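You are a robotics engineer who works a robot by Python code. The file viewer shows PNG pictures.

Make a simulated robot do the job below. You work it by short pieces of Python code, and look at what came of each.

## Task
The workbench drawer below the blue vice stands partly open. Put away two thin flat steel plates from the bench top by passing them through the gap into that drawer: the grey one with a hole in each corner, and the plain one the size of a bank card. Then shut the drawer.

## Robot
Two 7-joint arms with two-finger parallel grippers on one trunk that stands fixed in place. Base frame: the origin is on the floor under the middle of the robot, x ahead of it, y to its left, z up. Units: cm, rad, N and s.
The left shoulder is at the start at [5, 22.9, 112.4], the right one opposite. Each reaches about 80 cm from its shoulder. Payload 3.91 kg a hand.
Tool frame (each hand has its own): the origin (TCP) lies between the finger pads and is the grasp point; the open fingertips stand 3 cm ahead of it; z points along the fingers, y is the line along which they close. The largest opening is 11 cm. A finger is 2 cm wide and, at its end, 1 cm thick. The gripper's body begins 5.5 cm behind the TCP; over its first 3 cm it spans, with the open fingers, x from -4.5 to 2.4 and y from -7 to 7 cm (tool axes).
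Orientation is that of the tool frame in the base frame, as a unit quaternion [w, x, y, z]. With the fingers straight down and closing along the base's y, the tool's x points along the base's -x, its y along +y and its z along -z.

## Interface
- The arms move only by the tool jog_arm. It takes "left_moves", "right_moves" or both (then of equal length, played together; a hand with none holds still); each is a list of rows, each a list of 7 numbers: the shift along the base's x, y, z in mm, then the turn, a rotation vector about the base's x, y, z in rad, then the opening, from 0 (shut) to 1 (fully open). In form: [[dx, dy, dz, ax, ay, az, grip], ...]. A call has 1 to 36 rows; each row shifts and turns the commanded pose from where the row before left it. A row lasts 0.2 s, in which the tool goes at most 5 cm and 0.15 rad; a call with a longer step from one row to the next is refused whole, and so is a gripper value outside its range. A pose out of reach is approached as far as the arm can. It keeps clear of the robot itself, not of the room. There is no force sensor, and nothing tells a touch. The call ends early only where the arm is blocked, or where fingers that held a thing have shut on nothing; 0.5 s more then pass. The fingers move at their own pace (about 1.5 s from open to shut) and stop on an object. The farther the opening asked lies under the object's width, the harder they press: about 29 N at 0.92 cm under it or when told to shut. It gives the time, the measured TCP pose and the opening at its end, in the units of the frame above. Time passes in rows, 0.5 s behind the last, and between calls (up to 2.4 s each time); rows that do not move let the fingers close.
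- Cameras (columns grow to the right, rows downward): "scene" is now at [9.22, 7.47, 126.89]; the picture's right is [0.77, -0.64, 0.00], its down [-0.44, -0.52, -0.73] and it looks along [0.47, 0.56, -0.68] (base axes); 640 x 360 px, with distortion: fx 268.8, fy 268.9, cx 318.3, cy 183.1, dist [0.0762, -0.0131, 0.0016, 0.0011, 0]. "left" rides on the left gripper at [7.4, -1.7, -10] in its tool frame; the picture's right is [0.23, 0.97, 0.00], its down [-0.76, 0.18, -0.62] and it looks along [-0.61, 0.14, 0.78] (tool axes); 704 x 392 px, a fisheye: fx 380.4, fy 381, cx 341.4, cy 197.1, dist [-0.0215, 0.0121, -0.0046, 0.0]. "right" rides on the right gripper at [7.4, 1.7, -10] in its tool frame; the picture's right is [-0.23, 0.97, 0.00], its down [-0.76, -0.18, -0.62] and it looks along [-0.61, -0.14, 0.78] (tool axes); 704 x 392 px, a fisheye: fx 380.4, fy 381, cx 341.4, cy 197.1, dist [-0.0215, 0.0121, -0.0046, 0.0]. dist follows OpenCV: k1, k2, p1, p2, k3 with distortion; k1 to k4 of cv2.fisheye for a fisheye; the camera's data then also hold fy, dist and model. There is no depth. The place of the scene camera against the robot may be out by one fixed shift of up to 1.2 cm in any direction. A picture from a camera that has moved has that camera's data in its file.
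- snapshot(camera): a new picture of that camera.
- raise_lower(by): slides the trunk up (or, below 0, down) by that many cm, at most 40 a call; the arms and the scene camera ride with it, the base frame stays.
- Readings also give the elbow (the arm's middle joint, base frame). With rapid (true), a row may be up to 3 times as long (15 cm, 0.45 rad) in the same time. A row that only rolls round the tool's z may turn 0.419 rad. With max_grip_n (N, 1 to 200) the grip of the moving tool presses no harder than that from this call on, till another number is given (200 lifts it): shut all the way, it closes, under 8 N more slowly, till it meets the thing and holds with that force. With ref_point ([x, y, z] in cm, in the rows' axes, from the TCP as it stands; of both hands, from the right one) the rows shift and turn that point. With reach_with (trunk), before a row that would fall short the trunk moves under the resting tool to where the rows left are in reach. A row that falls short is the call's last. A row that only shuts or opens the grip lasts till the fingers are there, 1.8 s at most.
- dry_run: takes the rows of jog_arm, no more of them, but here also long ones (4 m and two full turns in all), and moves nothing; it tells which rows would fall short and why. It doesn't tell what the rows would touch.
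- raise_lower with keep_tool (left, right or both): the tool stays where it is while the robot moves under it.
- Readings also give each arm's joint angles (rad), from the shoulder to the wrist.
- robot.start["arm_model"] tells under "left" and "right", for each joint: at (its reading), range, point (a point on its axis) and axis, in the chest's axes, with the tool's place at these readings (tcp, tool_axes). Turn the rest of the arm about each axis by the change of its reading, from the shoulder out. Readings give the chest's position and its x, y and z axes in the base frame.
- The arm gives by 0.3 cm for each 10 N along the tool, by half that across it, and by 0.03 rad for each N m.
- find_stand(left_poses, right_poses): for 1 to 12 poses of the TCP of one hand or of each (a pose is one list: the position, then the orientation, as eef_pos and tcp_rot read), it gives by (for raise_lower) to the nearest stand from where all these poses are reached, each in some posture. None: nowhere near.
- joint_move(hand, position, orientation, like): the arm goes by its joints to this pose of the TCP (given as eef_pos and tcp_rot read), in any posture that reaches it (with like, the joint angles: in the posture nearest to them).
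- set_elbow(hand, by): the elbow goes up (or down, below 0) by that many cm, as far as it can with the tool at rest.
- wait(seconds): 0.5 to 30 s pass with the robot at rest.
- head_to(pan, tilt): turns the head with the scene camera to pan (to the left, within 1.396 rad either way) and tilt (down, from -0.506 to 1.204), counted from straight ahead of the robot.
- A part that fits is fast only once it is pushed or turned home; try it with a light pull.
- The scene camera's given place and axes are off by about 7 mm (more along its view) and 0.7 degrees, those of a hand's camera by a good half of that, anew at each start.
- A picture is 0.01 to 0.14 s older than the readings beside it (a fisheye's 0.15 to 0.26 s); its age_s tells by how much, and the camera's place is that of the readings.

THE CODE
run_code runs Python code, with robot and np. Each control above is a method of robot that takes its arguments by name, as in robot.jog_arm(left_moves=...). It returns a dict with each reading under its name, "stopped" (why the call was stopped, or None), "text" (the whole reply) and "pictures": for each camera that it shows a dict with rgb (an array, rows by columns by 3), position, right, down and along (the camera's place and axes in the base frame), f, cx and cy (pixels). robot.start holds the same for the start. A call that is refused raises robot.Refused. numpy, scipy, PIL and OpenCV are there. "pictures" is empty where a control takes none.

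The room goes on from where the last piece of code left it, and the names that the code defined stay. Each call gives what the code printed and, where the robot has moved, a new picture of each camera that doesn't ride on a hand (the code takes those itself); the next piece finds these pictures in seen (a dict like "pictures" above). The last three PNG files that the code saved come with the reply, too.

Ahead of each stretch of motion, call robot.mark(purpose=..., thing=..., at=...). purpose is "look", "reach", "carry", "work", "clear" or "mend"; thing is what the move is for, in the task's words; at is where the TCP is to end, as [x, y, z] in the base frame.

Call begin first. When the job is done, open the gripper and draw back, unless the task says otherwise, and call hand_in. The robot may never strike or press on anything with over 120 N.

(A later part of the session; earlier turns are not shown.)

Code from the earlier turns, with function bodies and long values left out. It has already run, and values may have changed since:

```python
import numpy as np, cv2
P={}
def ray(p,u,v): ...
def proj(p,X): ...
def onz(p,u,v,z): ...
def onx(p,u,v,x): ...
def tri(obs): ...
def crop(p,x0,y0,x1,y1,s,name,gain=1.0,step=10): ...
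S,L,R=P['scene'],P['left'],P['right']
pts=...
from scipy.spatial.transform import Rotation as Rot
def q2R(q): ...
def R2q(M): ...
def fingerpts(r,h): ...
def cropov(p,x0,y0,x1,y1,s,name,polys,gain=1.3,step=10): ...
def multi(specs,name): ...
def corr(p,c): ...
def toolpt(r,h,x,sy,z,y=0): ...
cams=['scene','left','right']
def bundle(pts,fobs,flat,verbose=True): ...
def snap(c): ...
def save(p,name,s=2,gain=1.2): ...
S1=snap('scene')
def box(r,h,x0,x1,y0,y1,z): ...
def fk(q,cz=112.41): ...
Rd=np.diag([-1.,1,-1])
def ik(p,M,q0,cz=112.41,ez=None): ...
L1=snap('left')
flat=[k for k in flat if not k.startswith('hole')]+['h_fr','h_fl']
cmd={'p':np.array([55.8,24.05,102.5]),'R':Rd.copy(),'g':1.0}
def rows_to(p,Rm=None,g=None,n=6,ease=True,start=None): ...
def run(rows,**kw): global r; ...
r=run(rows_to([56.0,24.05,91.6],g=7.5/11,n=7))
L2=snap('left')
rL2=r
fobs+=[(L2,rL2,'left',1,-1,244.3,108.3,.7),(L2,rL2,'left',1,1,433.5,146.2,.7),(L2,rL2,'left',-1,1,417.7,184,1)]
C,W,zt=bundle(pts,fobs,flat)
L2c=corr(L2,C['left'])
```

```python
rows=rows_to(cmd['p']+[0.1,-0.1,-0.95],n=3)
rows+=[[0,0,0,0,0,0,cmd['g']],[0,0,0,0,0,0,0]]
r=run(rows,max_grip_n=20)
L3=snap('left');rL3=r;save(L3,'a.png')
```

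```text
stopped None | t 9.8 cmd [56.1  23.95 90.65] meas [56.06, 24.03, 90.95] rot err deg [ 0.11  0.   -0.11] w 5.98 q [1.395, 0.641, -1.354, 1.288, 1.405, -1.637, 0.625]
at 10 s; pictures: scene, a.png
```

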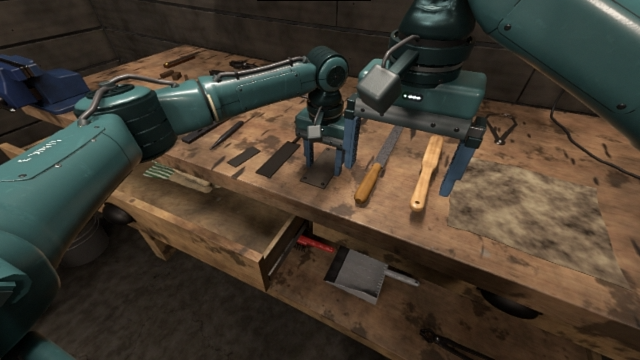

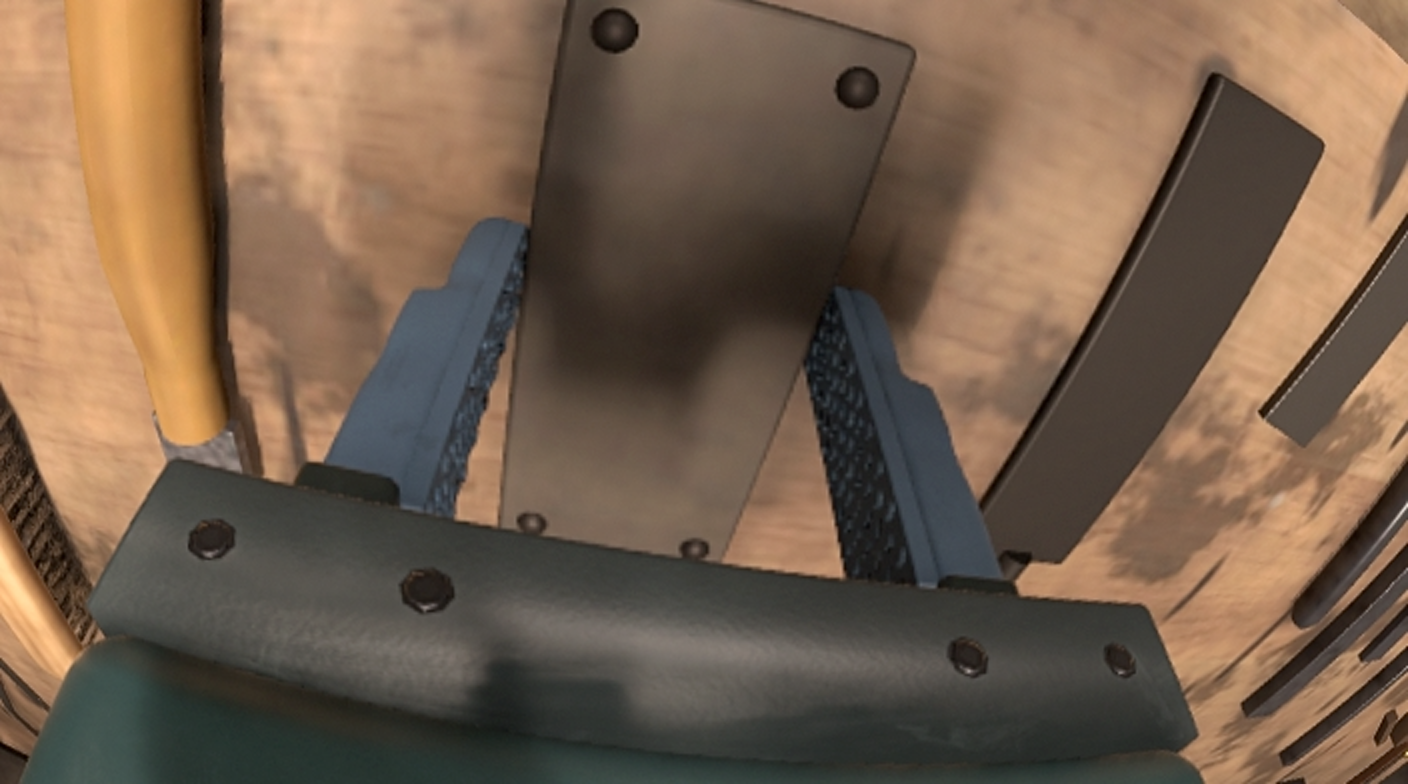

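```python
robot.mark(purpose='carry',thing='grey steel plate with a hole in each corner',at=[40.5,37.5,76.2])
def path_rows(wps,ns,g=None):
    # wps: list of (p, R); smooth curve through them, ns rows per leg, eased at both ends
    from scipy.interpolate import PchipInterpolator,CubicHermiteSpline
    T=np.concatenate([[0],np.cumsum(ns)])
    Y=np.array([np.r_[cmd['p'],0,0,0]]+[np.r_[p,Rot.from_matrix(M@cmd['R'].T).as_rotvec()] for p,M in wps])
    d=PchipInterpolator(T,Y).derivative()(T);d[0]=0;d[-1]=0
    Z=CubicHermiteSpline(T,Y,d)(np.arange(T[-1]+1))
    rows=[];poses=[]
    for i in range(1,len(Z)):
        rv=(Rot.from_rotvec(Z[i,3:])*Rot.from_rotvec(Z[i-1,3:]).inv()).as_rotvec()
        gi=cmd['g'] if g is None else (g if np.isscalar(g) else g[int(np.searchsorted(T,i))-1])
        rows.append([*map(float,(Z[i,:3]-Z[i-1,:3])*10),*map(float,rv),float(gi)])
        poses.append((Z[i,:3],Rot.from_rotvec(Z[i,3:]).as_matrix()@cmd['R']))
    return rows,poses
rows,_=path_rows([([56.1,23.95,91.9],Rd),([54.5,25.5,94],Rd)],[3,3])
r=run(rows)
L4=snap('left');rL4=r;save(L4,'a.png')
```

```text
stopped None | t 11.4 cmd [54.5 25.5 94. ] meas [54.51, 25.41, 94.03] rot err deg [ 0.11  0.   -0.11] w 5.98 q [1.428, 0.716, -1.321, 1.381, 1.435, -1.702, 0.641]
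at 11 s; pictures: scene, a.png
```

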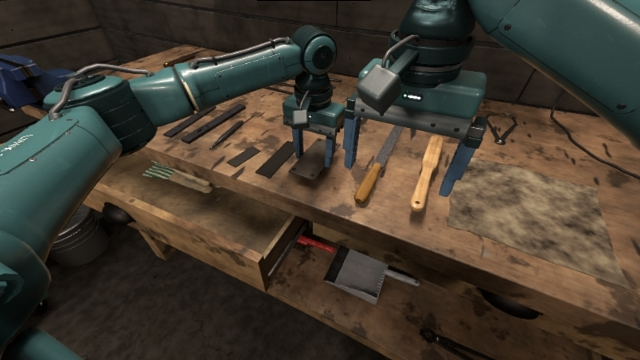

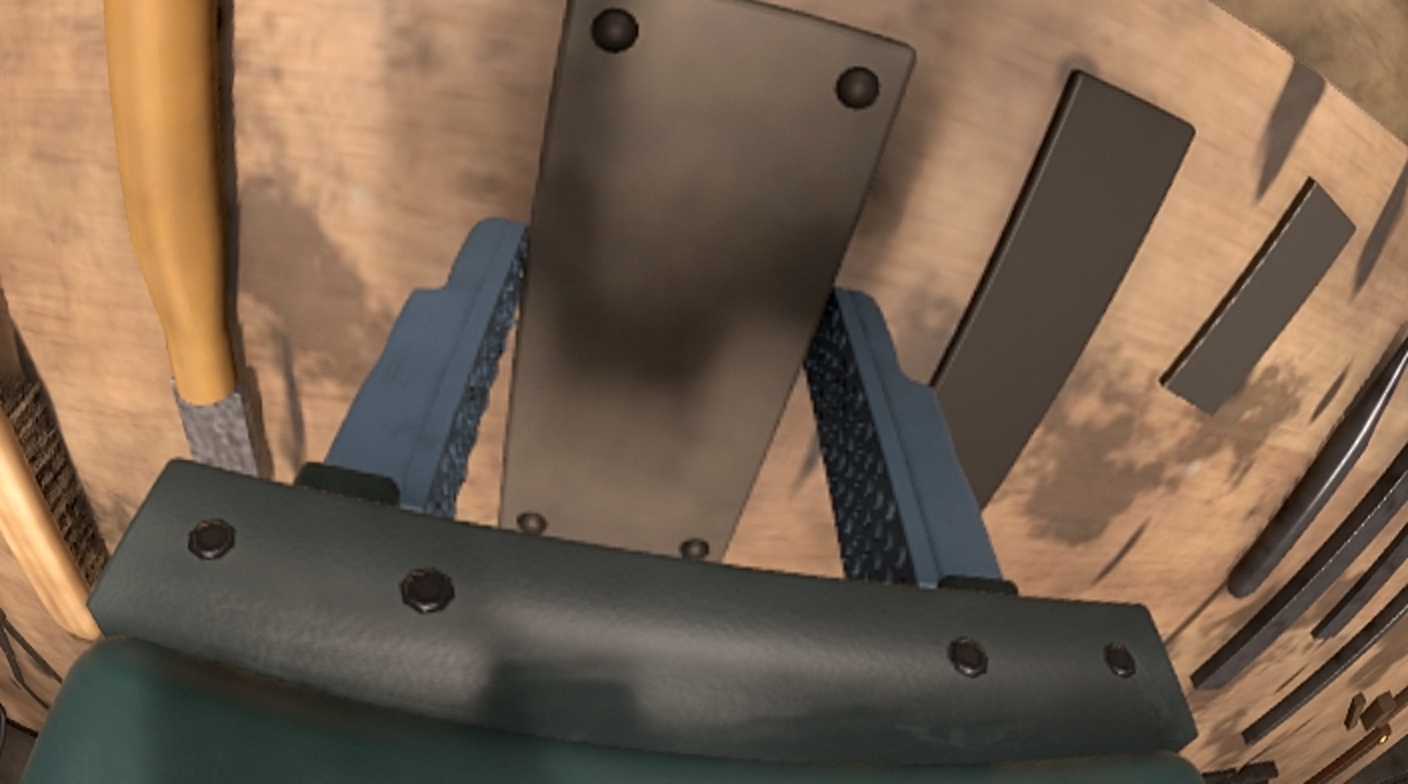

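```python
Sc,Lc,Rc=[corr(P[c],C[c]) for c in cams];S1c=corr(S1,C['scene'])
def line_yz(obs):
    A=[];b=[]
    for p,u,v in obs:
        o,d=ray(p,u,v);n=np.array([-d[2],d[1]]);n/=np.linalg.norm(n);A.append(n);b.append(n@o[1:])
    return np.linalg.lstsq(np.array(A),np.array(b),rcond=None)[0]
yi=line_yz([(Lc,173.3,30),(Rc,536.8,30)]);print('inner top',yi,'outer top',line_yz([(Lc,165.2,30),(Rc,528.3,30)]))
o,d=ray(Lc,196,30);print('floor',o+d*(yi[0]-o[1])/d[1])
print('front top x',[onz(Lc,u,v,82.4) for u,v in[(565,29.5),(540,39),(600,46),(600,68.5),(442,0)]])
print('front bottom',onx(S1c,265.5,292,32.4),onx(S1c,257.5,262,32.4),onx(S1c,29,177.5,32.4),'handle',onx(S1c,135,221,32.4),onx(S1c,105,202,32.4))
print('glove tip',onz(S1c,211,190,72.5))
def Ry(deg): return Rot.from_rotvec([0,np.radians(deg),0]).as_matrix()@Rd
def seg(a,b,n=12): return np.linspace(a,b,n)
hand={'finger':np.vstack([seg([1,0,3],[1.3,0,-5.5]),seg([-1,0,3],[-1.3,0,-5.5])]),
'body':np.vstack([seg([2.4,0,-5.5],[-4.5,0,-5.5]),seg([-4.5,0,-5.5],[-4.5,0,-20]),seg([2.4,0,-5.5],[2.4,0,-8.5]),seg([4.5,0,-10],[4.5,0,-20])]),
'cam':seg([9.1,0,-8.7],[5.7,0,-11.3])}
obst={'bench':(44.9,100,82.8,87.8),'front':(32.4,34.2,70,82.45),'floor':(34.2,80,70,71.9)}
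def clear(poses,extra):
    out={}
    for i,(p,M) in enumerate(poses):
        for k,v in {**hand,**extra}.items():
            X=p+v@M.T
            for o,(x0,x1,z0,z1) in obst.items():
                dx=np.maximum(x0-X[:,0],X[:,0]-x1);dz=np.maximum(z0-X[:,2],X[:,2]-z1)
                dd=np.where((dx<0)&(dz<0),np.maximum(dx,dz),np.hypot(np.maximum(dx,0),np.maximum(dz,0))).min()
                if (k,o) not in out or dd<out[(k,o)][0]: out[(k,o)]=(round(float(dd),2),i)
    return {k:v for k,v in out.items() if v[0]<3}
plate={'plate':seg([5.95,0,3],[-8.1,0,3],40)}
def tipw(x,y,z,deg):
    M=Ry(deg);return (np.array([x,y,z])-3*M[:,2],M)
wA=[tipw(46,35,91.2,0),tipw(35.8,38,90.6,10),tipw(35.7,38,87.5,14)]
wB=[tipw(35.8,38,84.0,14),tipw(41.1,38,82.3,12),tipw(41.2,38,78.5,0),tipw(41.2,38,73.2,-8)]
rows,poses=path_rows(wA+wB,[5,5,3,3,4,3,5])
print(clear(poses,plate));print(np.abs(np.array(rows)).max(0));print(robot.dry_run(left_moves=rows)['text'])
```

```text
inner top [27.74 79.43] outer top [26.71 79.36]
floor [45.37 27.74 71.41]
front top x [array([32.14, 68.15, 82.4 ]), array([34.32, 65.66, 82.4 ]), array([31.91, 73.58, 82.4 ]), array([34.33, 75.  , 82.4 ]), array([34.21, 54.13, 82.4 ])]
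front bottom [32.4  26.01 70.4 ] [32.4  26.   82.15] [ 32.4  108.27  71.21] handle [32.4  62.92 74.67] [32.4  71.1  77.64]
glove tip [49.97 56.34 72.5 ]
{('finger', 'bench'): (1.36, 19), ('finger', 'front'): (1.9, 15), ('finger', 'floor'): (1.16, 27), ('body', 'bench'): (-0.8, 22), ('cam', 'front'): (2.07, 27), ('plate', 'bench'): (1.02, 18), ('plate', 'front'): (1.04, 21), ('plate', 'floor'): (0.47, 27)}
[25.45 25.93 14.14  0.    0.09  0.    0.  ]
every row is in reach
at 11 s; pictures: scene
```

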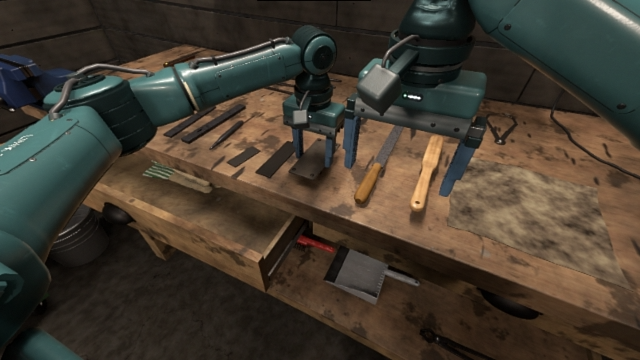

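```python
obst['front']=(32.1,34.3,70,82.45);obst['floor']=(34.2,80,70,71.7)
wB=[tipw(35.8,38,84.0,14),tipw(41.1,38,82.4,12),tipw(41.2,38,80.5,-2),tipw(41.1,38,78,-9),tipw(41.0,38,72.9,-8)]
rows,poses=path_rows(wA+wB,[5,5,3,3,4,3,2,4])
cl=clear(poses,plate);print(cl);print(np.abs(np.array(rows)).max(0))
t=robot.dry_run(left_moves=rows)['text'];print(t)
if all(v[0]>0.65 for k,v in cl.items() if k[1]!='floor') and 'every row' in t:
    r=run(rows)
    L5=snap('left');rL5=r;save(L5,'a.png',gain=1.5);R5=snap('right');save(R5,'b.png',gain=1.5)
```

```text
{('finger', 'bench'): (1.38, 19), ('finger', 'front'): (1.87, 15), ('finger', 'floor'): (1.06, 28), ('body', 'bench'): (0.56, 23), ('body', 'front'): (2.73, 28), ('cam', 'front'): (1.78, 28), ('plate', 'bench'): (1.02, 18), ('plate', 'front'): (0.81, 28), ('plate', 'floor'): (0.37, 28)}
[25.45 25.93 16.71  0.    0.1   0.    0.  ]
every row is in reach
at 11 s; pictures: scene
```

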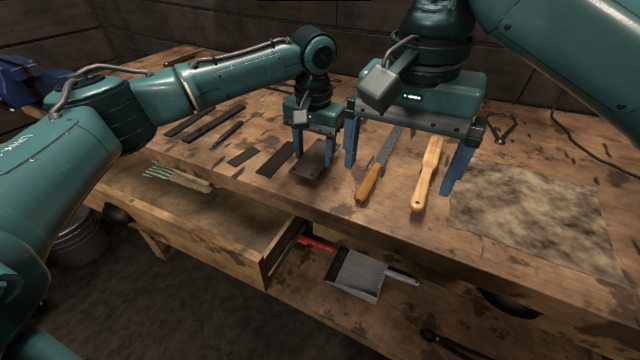

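```python
wB=[tipw(35.8,38,84.0,14),tipw(41.1,38,82.4,12),tipw(41.2,38,80.7,-5),tipw(41.1,38,78.3,-11),tipw(41.05,38,72.9,-8)]
rows,poses=path_rows(wA+wB,[5,5,3,3,4,3,2,4])
cl=clear(poses,plate);print(cl);print(np.abs(np.array(rows)).max(0))
t=robot.dry_run(left_moves=rows)['text'];print(t)
if all(v[0]>0.65 for k,v in cl.items() if k[1]!='floor') and 'every row' in t:
    r=run(rows)
    L5=snap('left');rL5=r;save(L5,'a.png',gain=1.5);R5=snap('right');save(R5,'b.png',gain=1.5)
```

```text
{('finger', 'bench'): (1.38, 19), ('finger', 'front'): (1.87, 15), ('finger', 'floor'): (1.06, 28), ('body', 'bench'): (0.68, 27), ('body', 'front'): (2.74, 28), ('cam', 'front'): (1.75, 28), ('plate', 'bench'): (1.03, 18), ('plate', 'front'): (0.86, 28), ('plate', 'floor'): (0.37, 28)}
[25.45 25.93 17.68  0.    0.12  0.    0.  ]
every row is in reach
stopped None | t 17.7 cmd [40.63 38.   75.87] meas [40.84, 38.0, 75.99] rot err deg [ 0.11 -0.72  0.12] w 5.98 q [0.965, 1.278, -1.438, 1.831, 1.178, -1.065, 0.641]
at 18 s; pictures: scene, a.png, b.png
```

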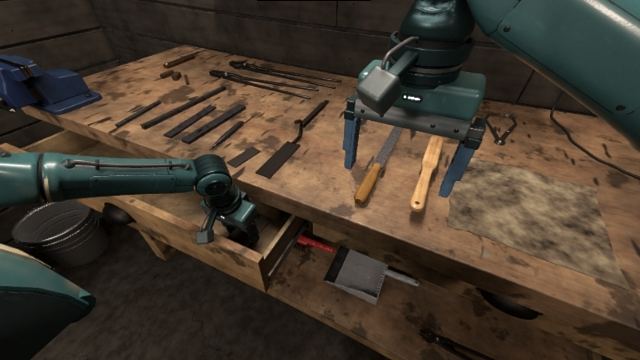

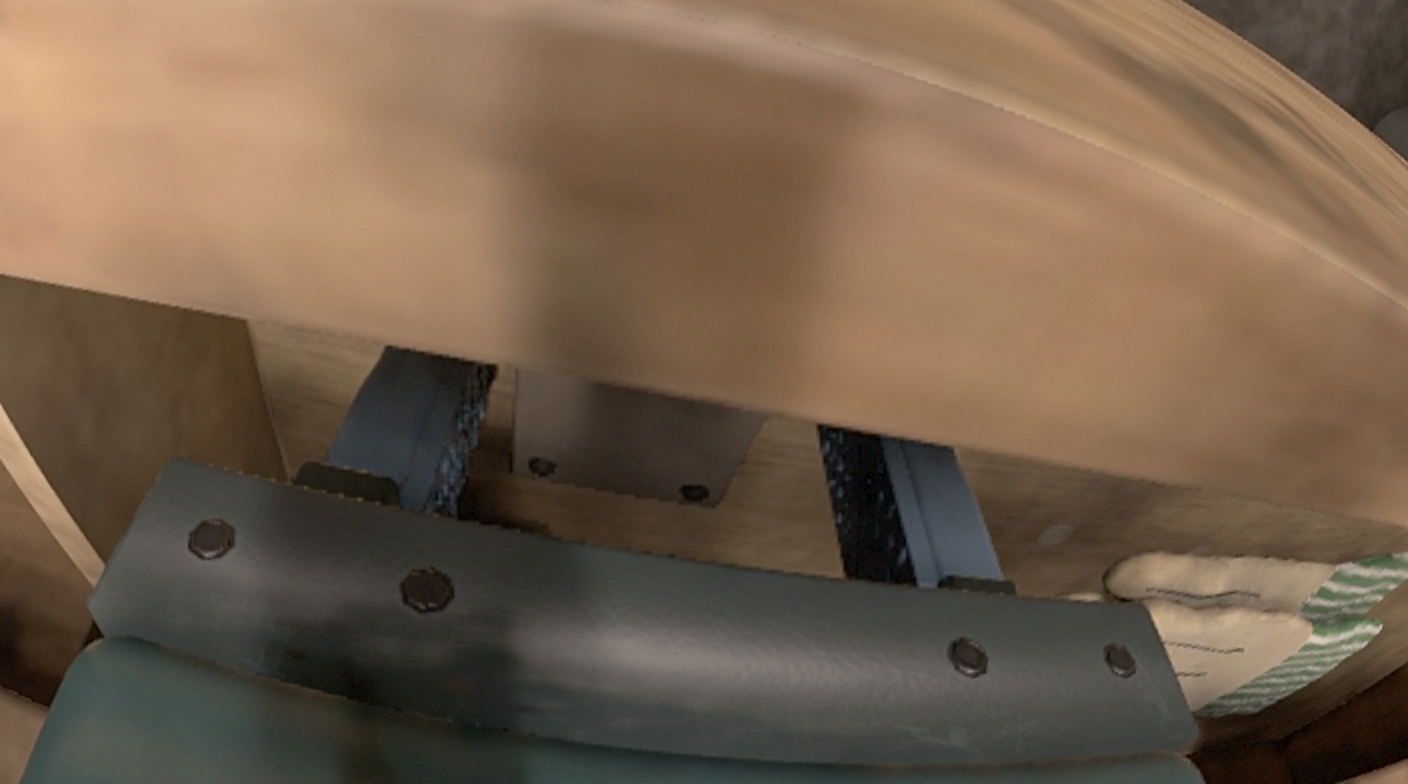

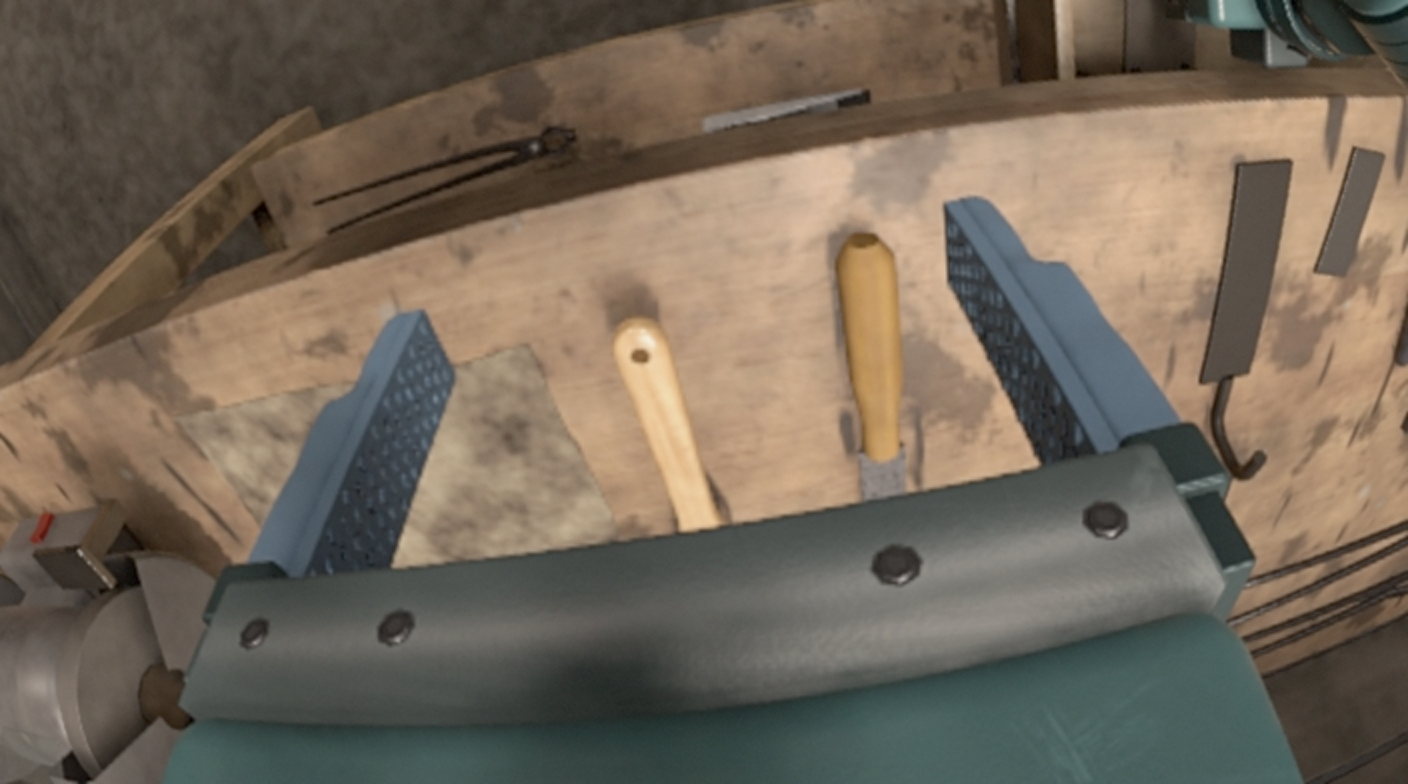

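```python
L5c=corr(L5,C['left'])
print(L5c['position'])
for z in(71.5,72,72.5,73,73.5):
    a=onz(L5c,271,233,z);b=onz(L5c,347,246.3,z);print(z,a,b,np.linalg.norm(a-b))
print('spot',tri([(L5c,528,267),(Lc,379.5,87.3),(Sc,318.8,184.8)]))
o,d=ray(L5c,133,200);print('floor',o+d*(27.74-o[1])/d[1],line_yz([(L5c,133,200),(Lc,196,30)]))
print('front',onz(L5c,330,197,82.4),onz(L5c,500,52,82.4))
S5=snap('scene');crop(S5,160,130,330,300,6,'a.png',1.6);crop(R5,520,0,704,70,7,'b.png',1.6)
print(robot.snapshot(camera='left')['text'])
```

```text
[31.87 36.71 84.65]
71.5 [49.63 36.21 71.5 ] [49.69 40.73 71.5 ] 4.525628397873682
72 [48.95 36.22 72.  ] [49.02 40.58 72.  ] 4.353501162732167
72.5 [48.28 36.24 72.5 ] [48.34 40.42 72.5 ] 4.181373927590652
73 [47.6  36.26 73.  ] [47.66 40.27 73.  ] 4.009246692449136
73.5 [46.93 36.28 73.5 ] [46.98 40.12 73.5 ] 3.8371194573076215
spot (array([48.49, 52.83, 72.03]), [0.07191299245472627, 0.03375271422786482, 0.10031801009353811])
floor [48.84 27.74 71.62] [27.88 71.83]
front [34.25 37.08 82.4 ] [32.6  37.88 82.4 ]
taken
at 18 s; pictures: a.png, b.png
```

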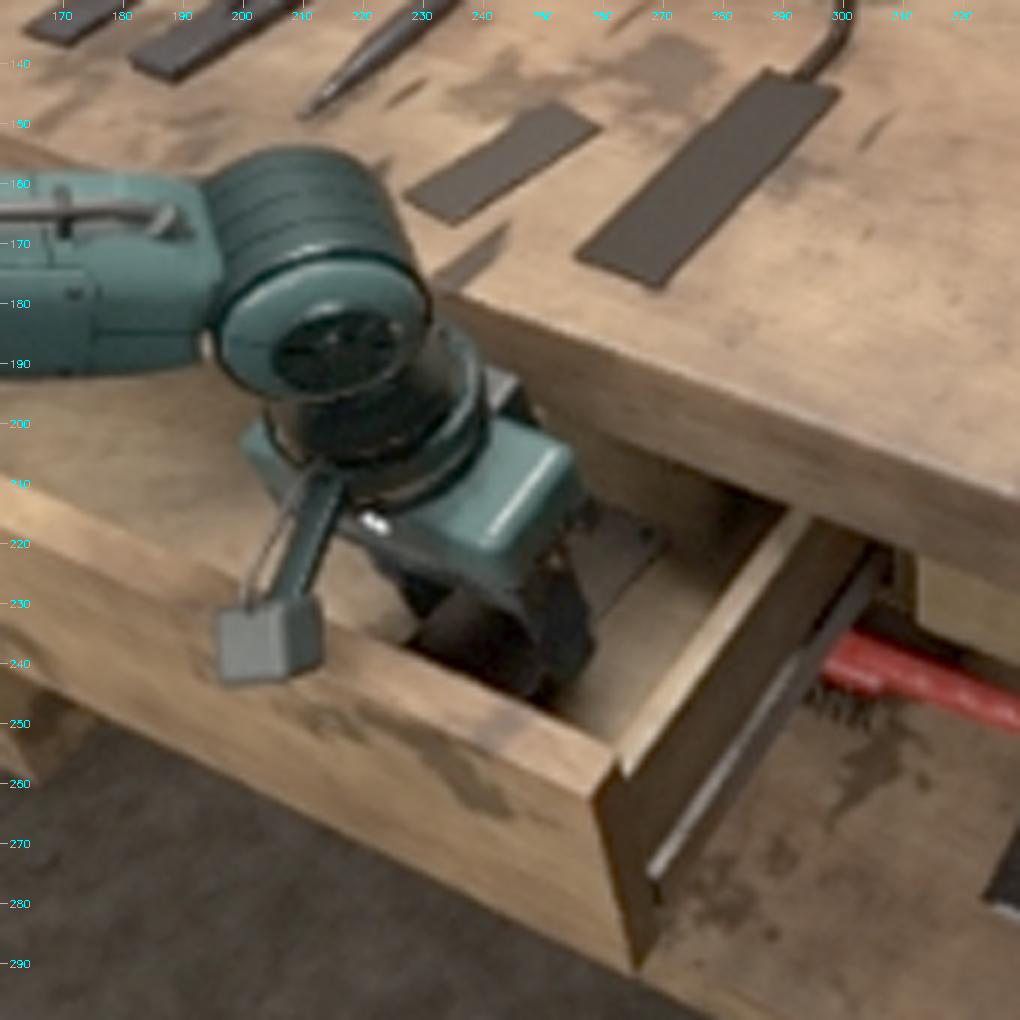

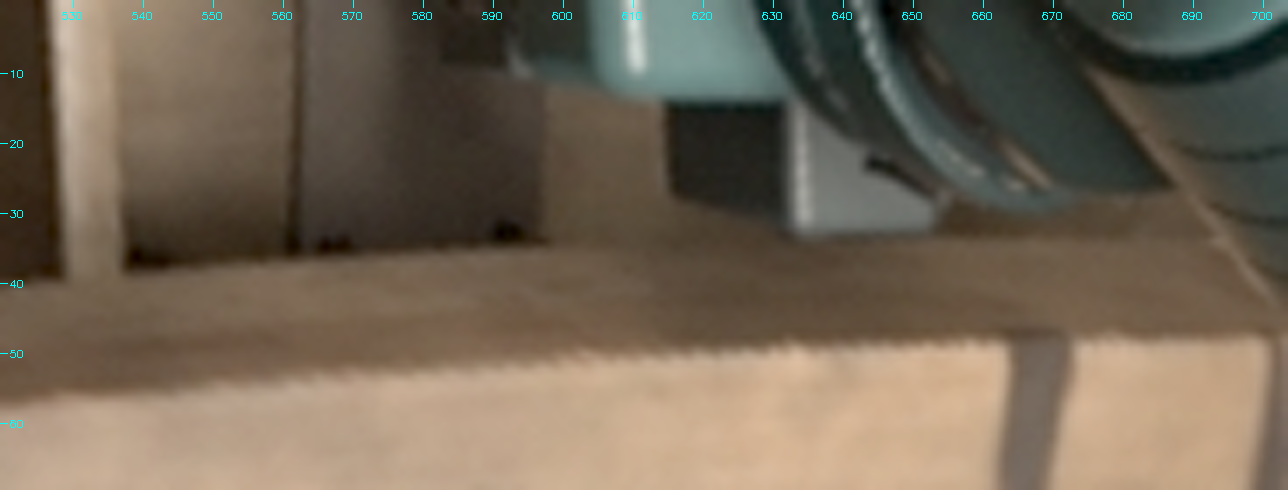

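```python
obst['floor']=(34.2,80,70,72.0)
robot.mark(purpose='clear',thing='grey steel plate with a hole in each corner',at=[40,39,88])
r=run([[0,0,0,0,0,0,7.2/11]])
def Rzy(yaw,deg=0): return Rot.from_rotvec([0,np.radians(deg),0]).as_matrix()@Rot.from_rotvec([0,0,np.radians(yaw)]).as_matrix()@Rd
def tipw2(x,y,z,yaw,deg=0):
    M=Rzy(yaw,deg);return (np.array([x,y,z])-3*M[:,2],M)
cc=np.mean([W[k] for k in['card_nl','card_nr','card_fr','card_fl']],0);print(cc)
rows,poses=path_rows([tipw2(39.9,38,76.5,0,-7),tipw2(39.9,38.5,83,-2,-3),tipw2(42.2,40,90,-6),tipw2(50,42.6,91.2,-9.9),tipw2(cc[0],cc[1],88.8,-9.9)],[3,3,3,4,3],g=[7.2/11,4.6/11,4.6/11,4.6/11,4.6/11])
cl=clear(poses,{});print(cl);print(np.abs(np.array(rows)).max(0))
t=robot.dry_run(left_moves=rows)['text'];print(t)
if all(v[0]>0.6 for k,v in cl.items() if k[1]!='floor') and 'every row' in t:
    robot.mark(purpose='reach',thing='plain steel plate the size of a bank card',at=[float(cc[0]),float(cc[1]),90.8])
    r=run(rows)
    L6=snap('left');rL6=r;save(L6,'a.png',gain=1.2)
```

```text
stopped None | t 18.2 cmd [40.63 38.   75.87] meas [40.54, 38.06, 75.71] rot err deg [-0.24 -0.26  0.1 ] w 7.18 q [0.962, 1.278, -1.44, 1.829, 1.183, -1.063, 0.639]
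[51.86 43.   87.9 ]
{('finger', 'bench'): (1.0, 15), ('finger', 'floor'): (1.35, 0), ('body', 'bench'): (0.89, 0), ('body', 'front'): (2.48, 1), ('cam', 'front'): (2.37, 0)}
[23.24  7.92 27.5   0.    0.03  0.03  0.65]
every row is in reach
stopped None | t 21.9 cmd [51.86 43.   91.8 ] meas [51.89, 42.86, 91.84] rot err deg [-0.23  0.02  0.03] w 4.63 q [1.375, 1.031, -1.319, 1.297, 1.454, -1.623, 0.079]
at 22 s; pictures: scene, a.png
```

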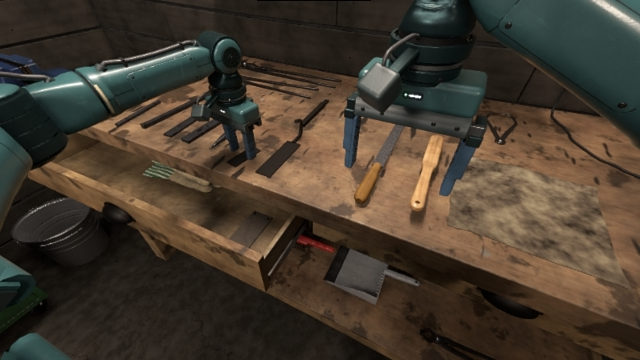

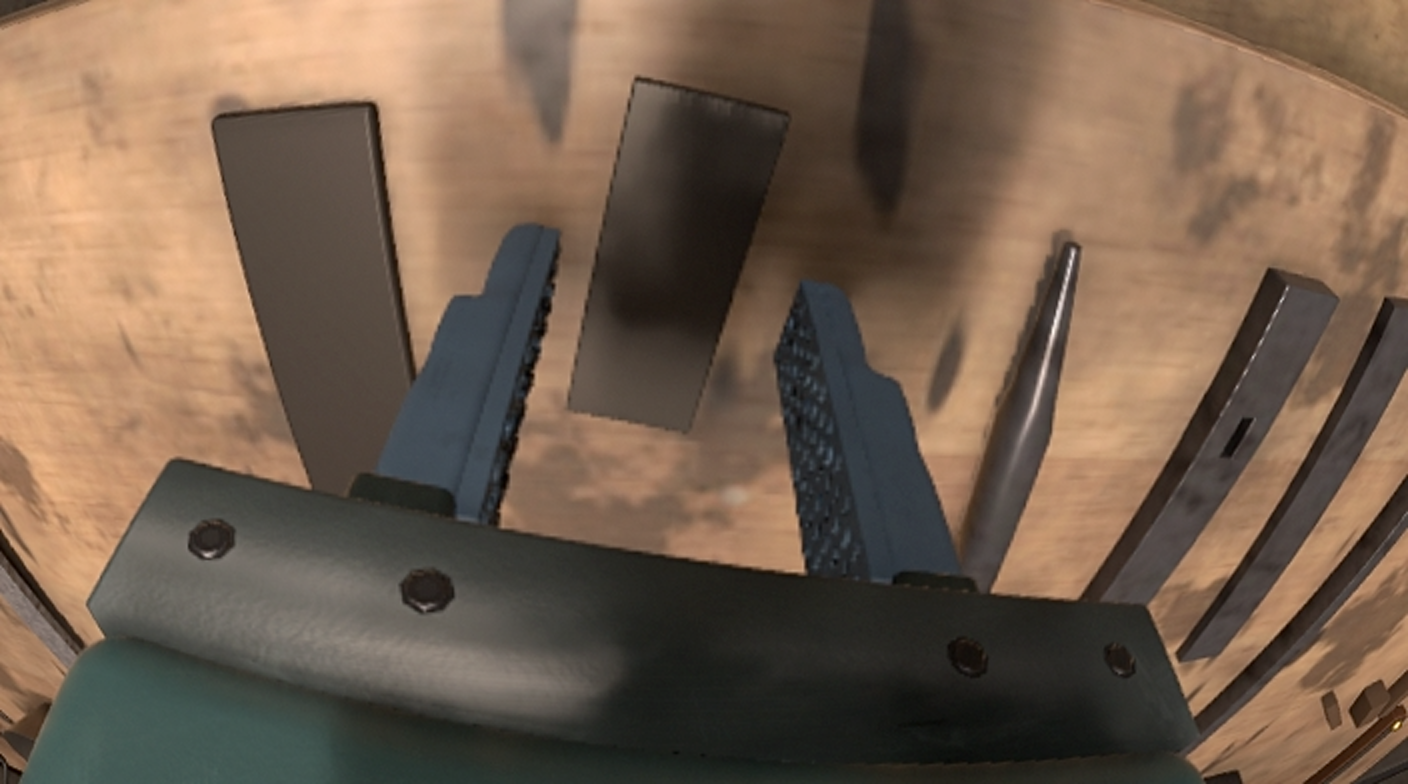

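```python
L6c=corr(L6,C['left'])
cs=np.array([onz(L6c,u,v,87.95) for u,v in[(317.5,39),(395,57.5),(344.5,216.5),(283.5,204)]])
M6=q2R(rL6['left_tcp_rot']);p6=np.array(rL6['left_eef_pos'])
print((cs-p6)@M6)
dxy=cs.mean(0)[:2]-p6[:2];print(dxy)
assert np.abs(dxy).max()<0.6
rows=rows_to([cmd['p'][0]+dxy[0],cmd['p'][1]+dxy[1],90.62],n=3)
rows+=[[0,0,0,0,0,0,cmd['g']],[0,0,0,0,0,0,0]]
r=run(rows,max_grip_n=20)
if 2.7<r['left_gripper_width']<3.3:
    robot.mark(purpose='carry',thing='plain steel plate the size of a bank card',at=[39.3,47.5,75.3])
    rows,_=path_rows([(cmd['p']+[0,0,1.2],cmd['R']),(cmd['p']+[-1.5,.4,2.8],cmd['R'])],[2,3])
    r=run(rows)
L7=snap('left');rL7=r;save(L7,'a.png')
```

```text
[[ 4.01 -1.59  3.89]
 [ 3.97  1.37  3.88]
 [-4.08  1.32  3.89]
 [-3.97 -1.66  3.9 ]]
[-0.01 -0.16]
stopped None | t 24.1 cmd [51.85 42.84 90.62] meas [51.91, 42.71, 91.0] rot err deg [-0.14 -0.33  0.03] w 2.94 q [1.358, 1.028, -1.318, 1.3, 1.447, -1.602, 0.082]
stopped None | t 25.6 cmd [50.35 43.24 93.42] meas [50.36, 43.2, 93.52] rot err deg [-0.14 -0.33  0.03] w 2.94 q [1.382, 1.086, -1.293, 1.379, 1.464, -1.658, 0.103]
at 26 s; pictures: scene, a.png
```

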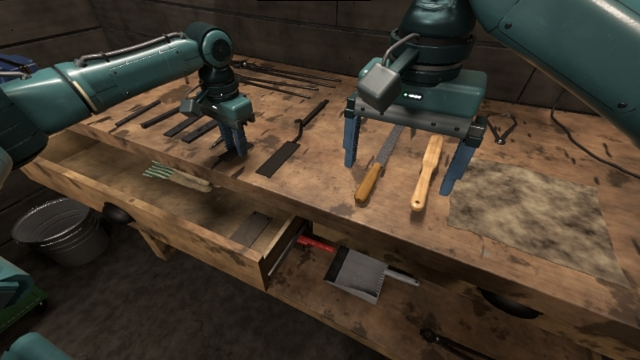

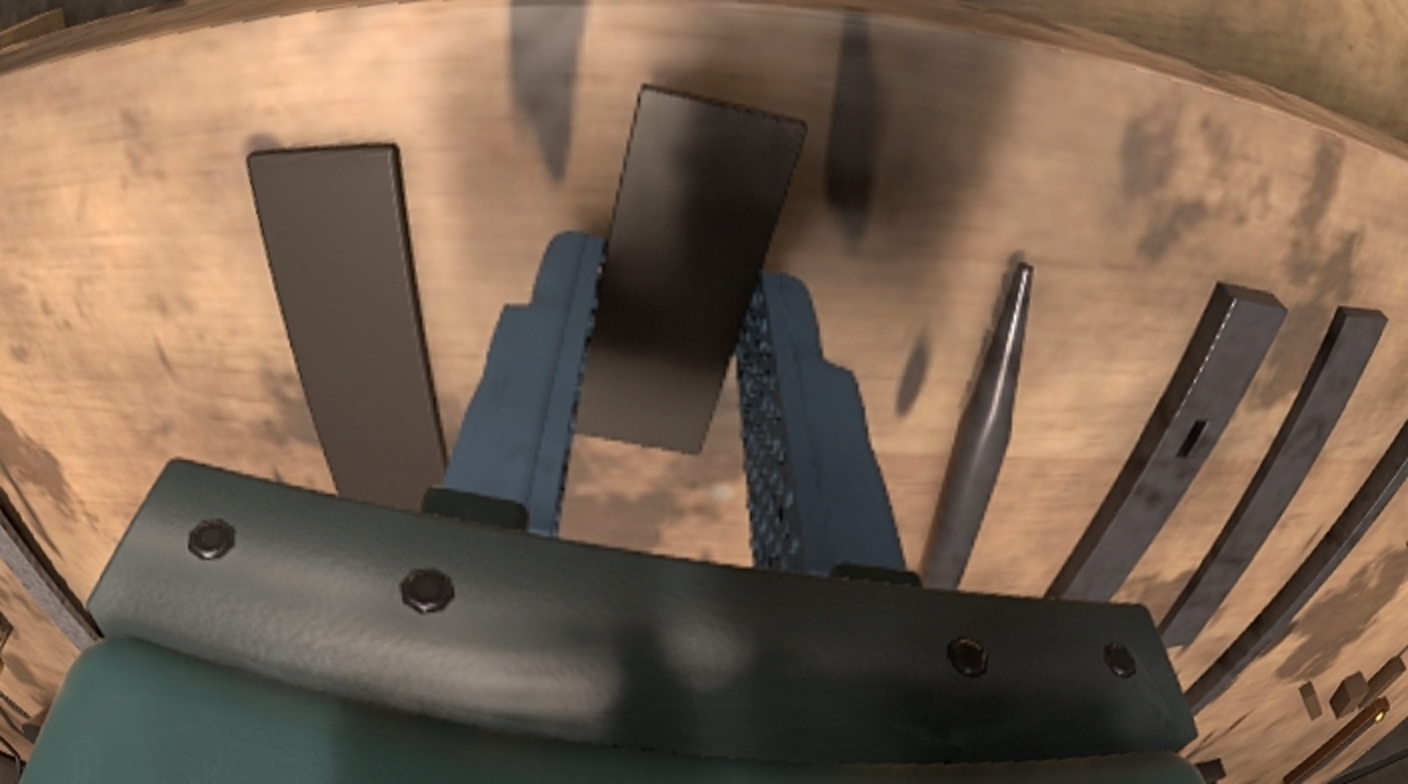

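```python
card={'card':seg([4.05,0,3],[-4.05,0,3],30)}
rows,poses=path_rows([tipw2(40.3,47.5,90.3,-1),tipw2(39.55,48,86.5,0),tipw2(39.45,48,80,0,-1.5),tipw2(39.35,48,72.45,0,-1)],[5,3,3,4])
cl=clear(poses,card);print(cl);print(np.abs(np.array(rows)).max(0))
t=robot.dry_run(left_moves=rows)['text'];print(t)
if all(v[0]>0.6 for k,v in cl.items() if k[1]!='floor') and 'every row' in t:
    r=run(rows)
    L8=snap('left');rL8=r;save(L8,'a.png',gain=1.5);S8=snap('scene');crop(S8,130,130,330,300,6,'b.png',1.6)
```

```text
{('finger', 'bench'): (2.58, 2), ('finger', 'floor'): (0.43, 14), ('body', 'bench'): (1.19, 11), ('body', 'front'): (2.48, 14), ('cam', 'front'): (2.48, 14), ('card', 'bench'): (1.22, 6), ('card', 'front'): (1.0, 14), ('card', 'floor'): (0.38, 14)}
[28.75 11.97 24.69  0.    0.01  0.04  0.  ]
every row is in reach
stopped None | t 29.0 cmd [39.3  48.   75.45] meas [39.31, 47.94, 75.43] rot err deg [ 0.   -0.26  0.  ] w 2.94 q [1.028, 1.353, -1.503, 1.578, 1.436, -1.089, 0.253]
at 29 s; pictures: scene, a.png, b.png
```

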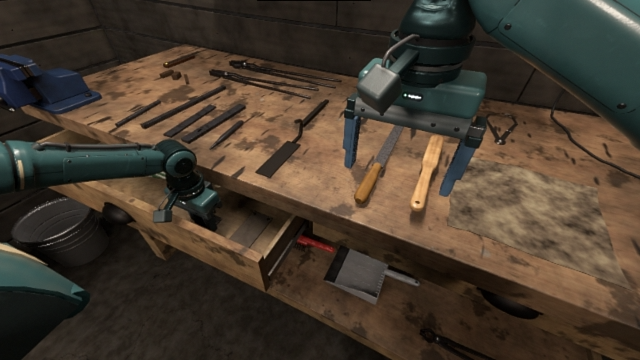

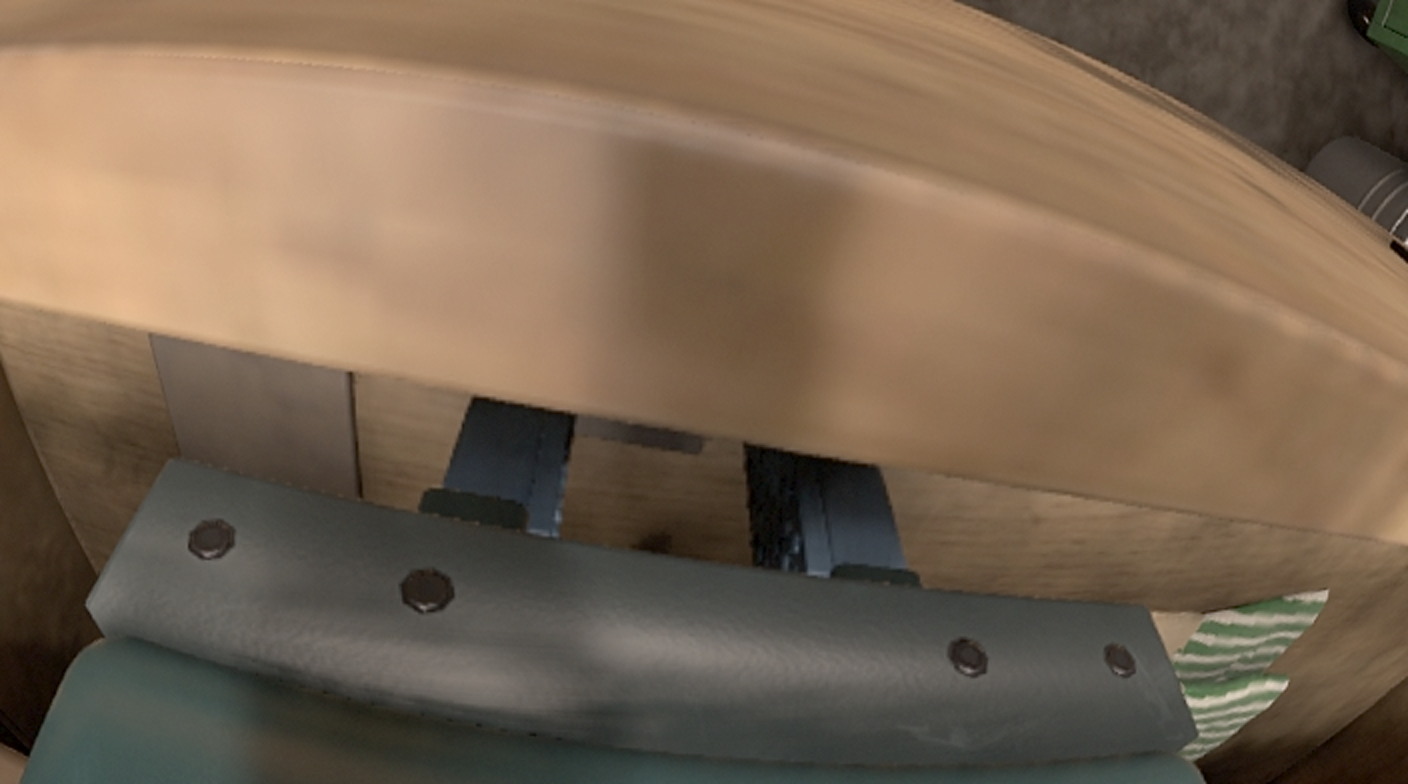

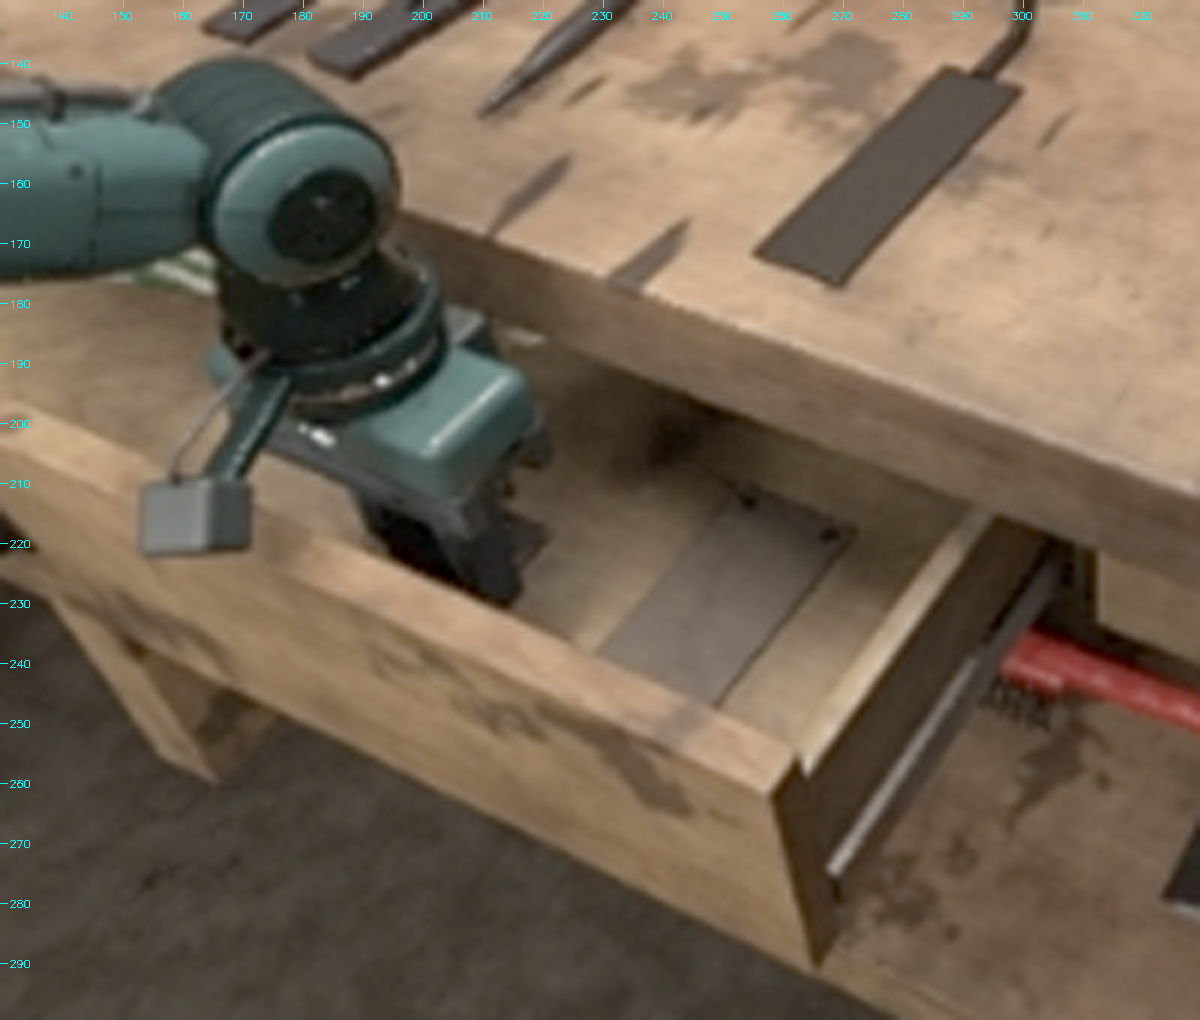

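```python
print('shut neighbour bottom edge',[onz(S1c,u,v,70.4) for u,v in[(312,234),(420,278.5),(560,336)]],onz(Sc,400.5,248.5,70.4))
print('handle ends',onz(S1c,476,288,74.67),onz(S1c,543,314,74.67))
wC=[tipw2(39.2,48,80,0,-2),tipw2(37.5,49.5,85,0,-14),tipw2(31.5,52.5,85.3,0,-34),tipw2(29,55,81,0,-49),tipw2(29.6,56,76.5,0,-55)]
rows,poses=path_rows(wC,[4,3,3,3,3],g=[4.2/11,0,0,0,0])
cl=clear(poses,{});print(cl);print(np.abs(np.array(rows)).max(0))
print(robot.dry_run(left_moves=rows+[[175,0,0,0,0,0,0]])['text'])
q=np.array(r['left_joint angles'])
for p,M in poses[::3]+[tipw2(47,56,76.5,0,-55)]:
    q,e=ik(p,M,q);print(p,q,round(e,2),fk(q)[2][3],fk(q)[2][5])
```

```text
shut neighbour bottom edge [array([50.1 , 23.86, 70.4 ]), array([50.04, -2.95, 70.4 ]), array([ 50.3 , -27.45,  70.4 ])] [50.16 23.92 70.4 ]
handle ends [ 50.21 -12.41  74.67] [ 50.41 -23.05  74.67]
{('finger', 'front'): (1.93, 15), ('finger', 'floor'): (1.28, 0), ('body', 'bench'): (1.24, 0), ('body', 'front'): (2.47, 0)}
[27.73 10.94 24.86  0.    0.13  0.    0.38]
every row is in reach
[39.28 48.   76.3 ] [ 1.04  1.36 -1.5   1.59  1.44 -1.11  0.25] 0.0 [ 12.27  52.83 108.32] [38.92 47.99 95.3 ]
[39.1 48.  83. ] [ 1.13  1.46 -1.42  1.71  1.47 -1.26  0.26] 0.0 [ 10.08  53.48 110.36] [ 38.42  47.99 101.99]
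[36.77 49.5  87.91] [ 1.17  1.7  -1.41  1.91  1.48 -1.09  0.24] 0.0 [  3.3   53.9  113.48] [ 32.17  49.49 106.34]
[29.82 52.5  87.79] [ 1.25  2.09 -1.71  2.09  1.48 -0.54  0.02] 0.0 [ -7.89  50.87 116.47] [ 19.19  52.49 103.53]
[26.74 55.   82.97] [ 0.93  2.05 -1.88  1.97  1.18  0.22  0.26] 0.0 [ -5.34  51.35 119.43] [12.39 54.99 95.43]
[27.14 56.   78.22] [ 1.    1.88 -2.1   1.8   1.35  0.48  0.08] 0.0 [ -2.09  52.97 115.72] [11.57 55.99 89.11]
[44.54 56.   78.22] [ 1.16  1.52 -1.95  1.52  1.55  0.18  0.04] 0.0 [  7.84  53.77 110.37] [28.97 55.99 89.11]
at 29 s; pictures: scene
```

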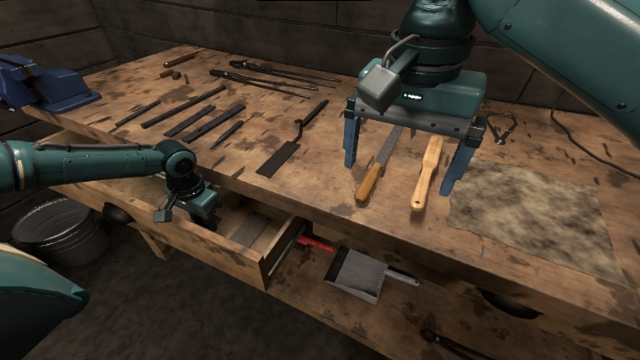

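```python
wC=[tipw2(39.2,48,80,0,-2),tipw2(37.5,49.5,85,0,-16),tipw2(31.5,52.5,85.3,0,-38),tipw2(29.3,55,80.5,0,-59),tipw2(30,56,75.2,0,-72)]
rows,poses=path_rows(wC,[4,3,3,3,3],g=[4.2/11,0,0,0,0])
cl=clear(poses,{});print(cl);print(np.abs(np.array(rows)).max(0))
print({k:v for k,v in clear([tipw2(50.2,56,75.2,0,-72)],{}).items() if k[1]=='bench'})
t=robot.dry_run(left_moves=rows+[[202,0,0,0,0,0,0]])['text'];print(t)
if all(v[0]>0.6 for k,v in cl.items() if k[1]!='floor') and 'every row' in t and np.abs(np.array(rows))[:,4].max()<0.15:
    robot.mark(purpose='clear',thing='plain steel plate the size of a bank card',at=[37,49.5,88])
    r=run([[0,0,0,0,0,0,4.2/11]])
    robot.mark(purpose='reach',thing='workbench drawer front',at=[float(v) for v in wC[-1][0]])
    r=run(rows)
    L9=snap('left');rL9=r;save(L9,'a.png',gain=1.5);S9=snap('scene');crop(S9,130,130,330,300,6,'b.png',1.6)
```

```text
{('finger', 'front'): (1.79, 15), ('finger', 'floor'): (1.28, 0), ('body', 'bench'): (1.24, 0), ('body', 'front'): (2.47, 0)}
[28.07 10.94 24.86  0.    0.13  0.    0.38]
{('body', 'bench'): (1.56, 0)}
every row is in reach
stopped None | t 29.6 cmd [39.3  48.   75.45] meas [39.31, 47.96, 75.44] rot err deg [ 0.   -0.26  0.  ] w 4.23 q [1.026, 1.353, -1.503, 1.578, 1.436, -1.089, 0.253]
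stopped None | t 33.4 cmd [27.15 56.   76.13] meas [27.13, 56.14, 75.98] rot err deg [-0.13 -0.18  0.19] w 0.01 q [2.264, 2.559, -2.522, 1.609, 2.601, -0.504, -1.861]
at 33 s; pictures: scene, a.png, b.png
```

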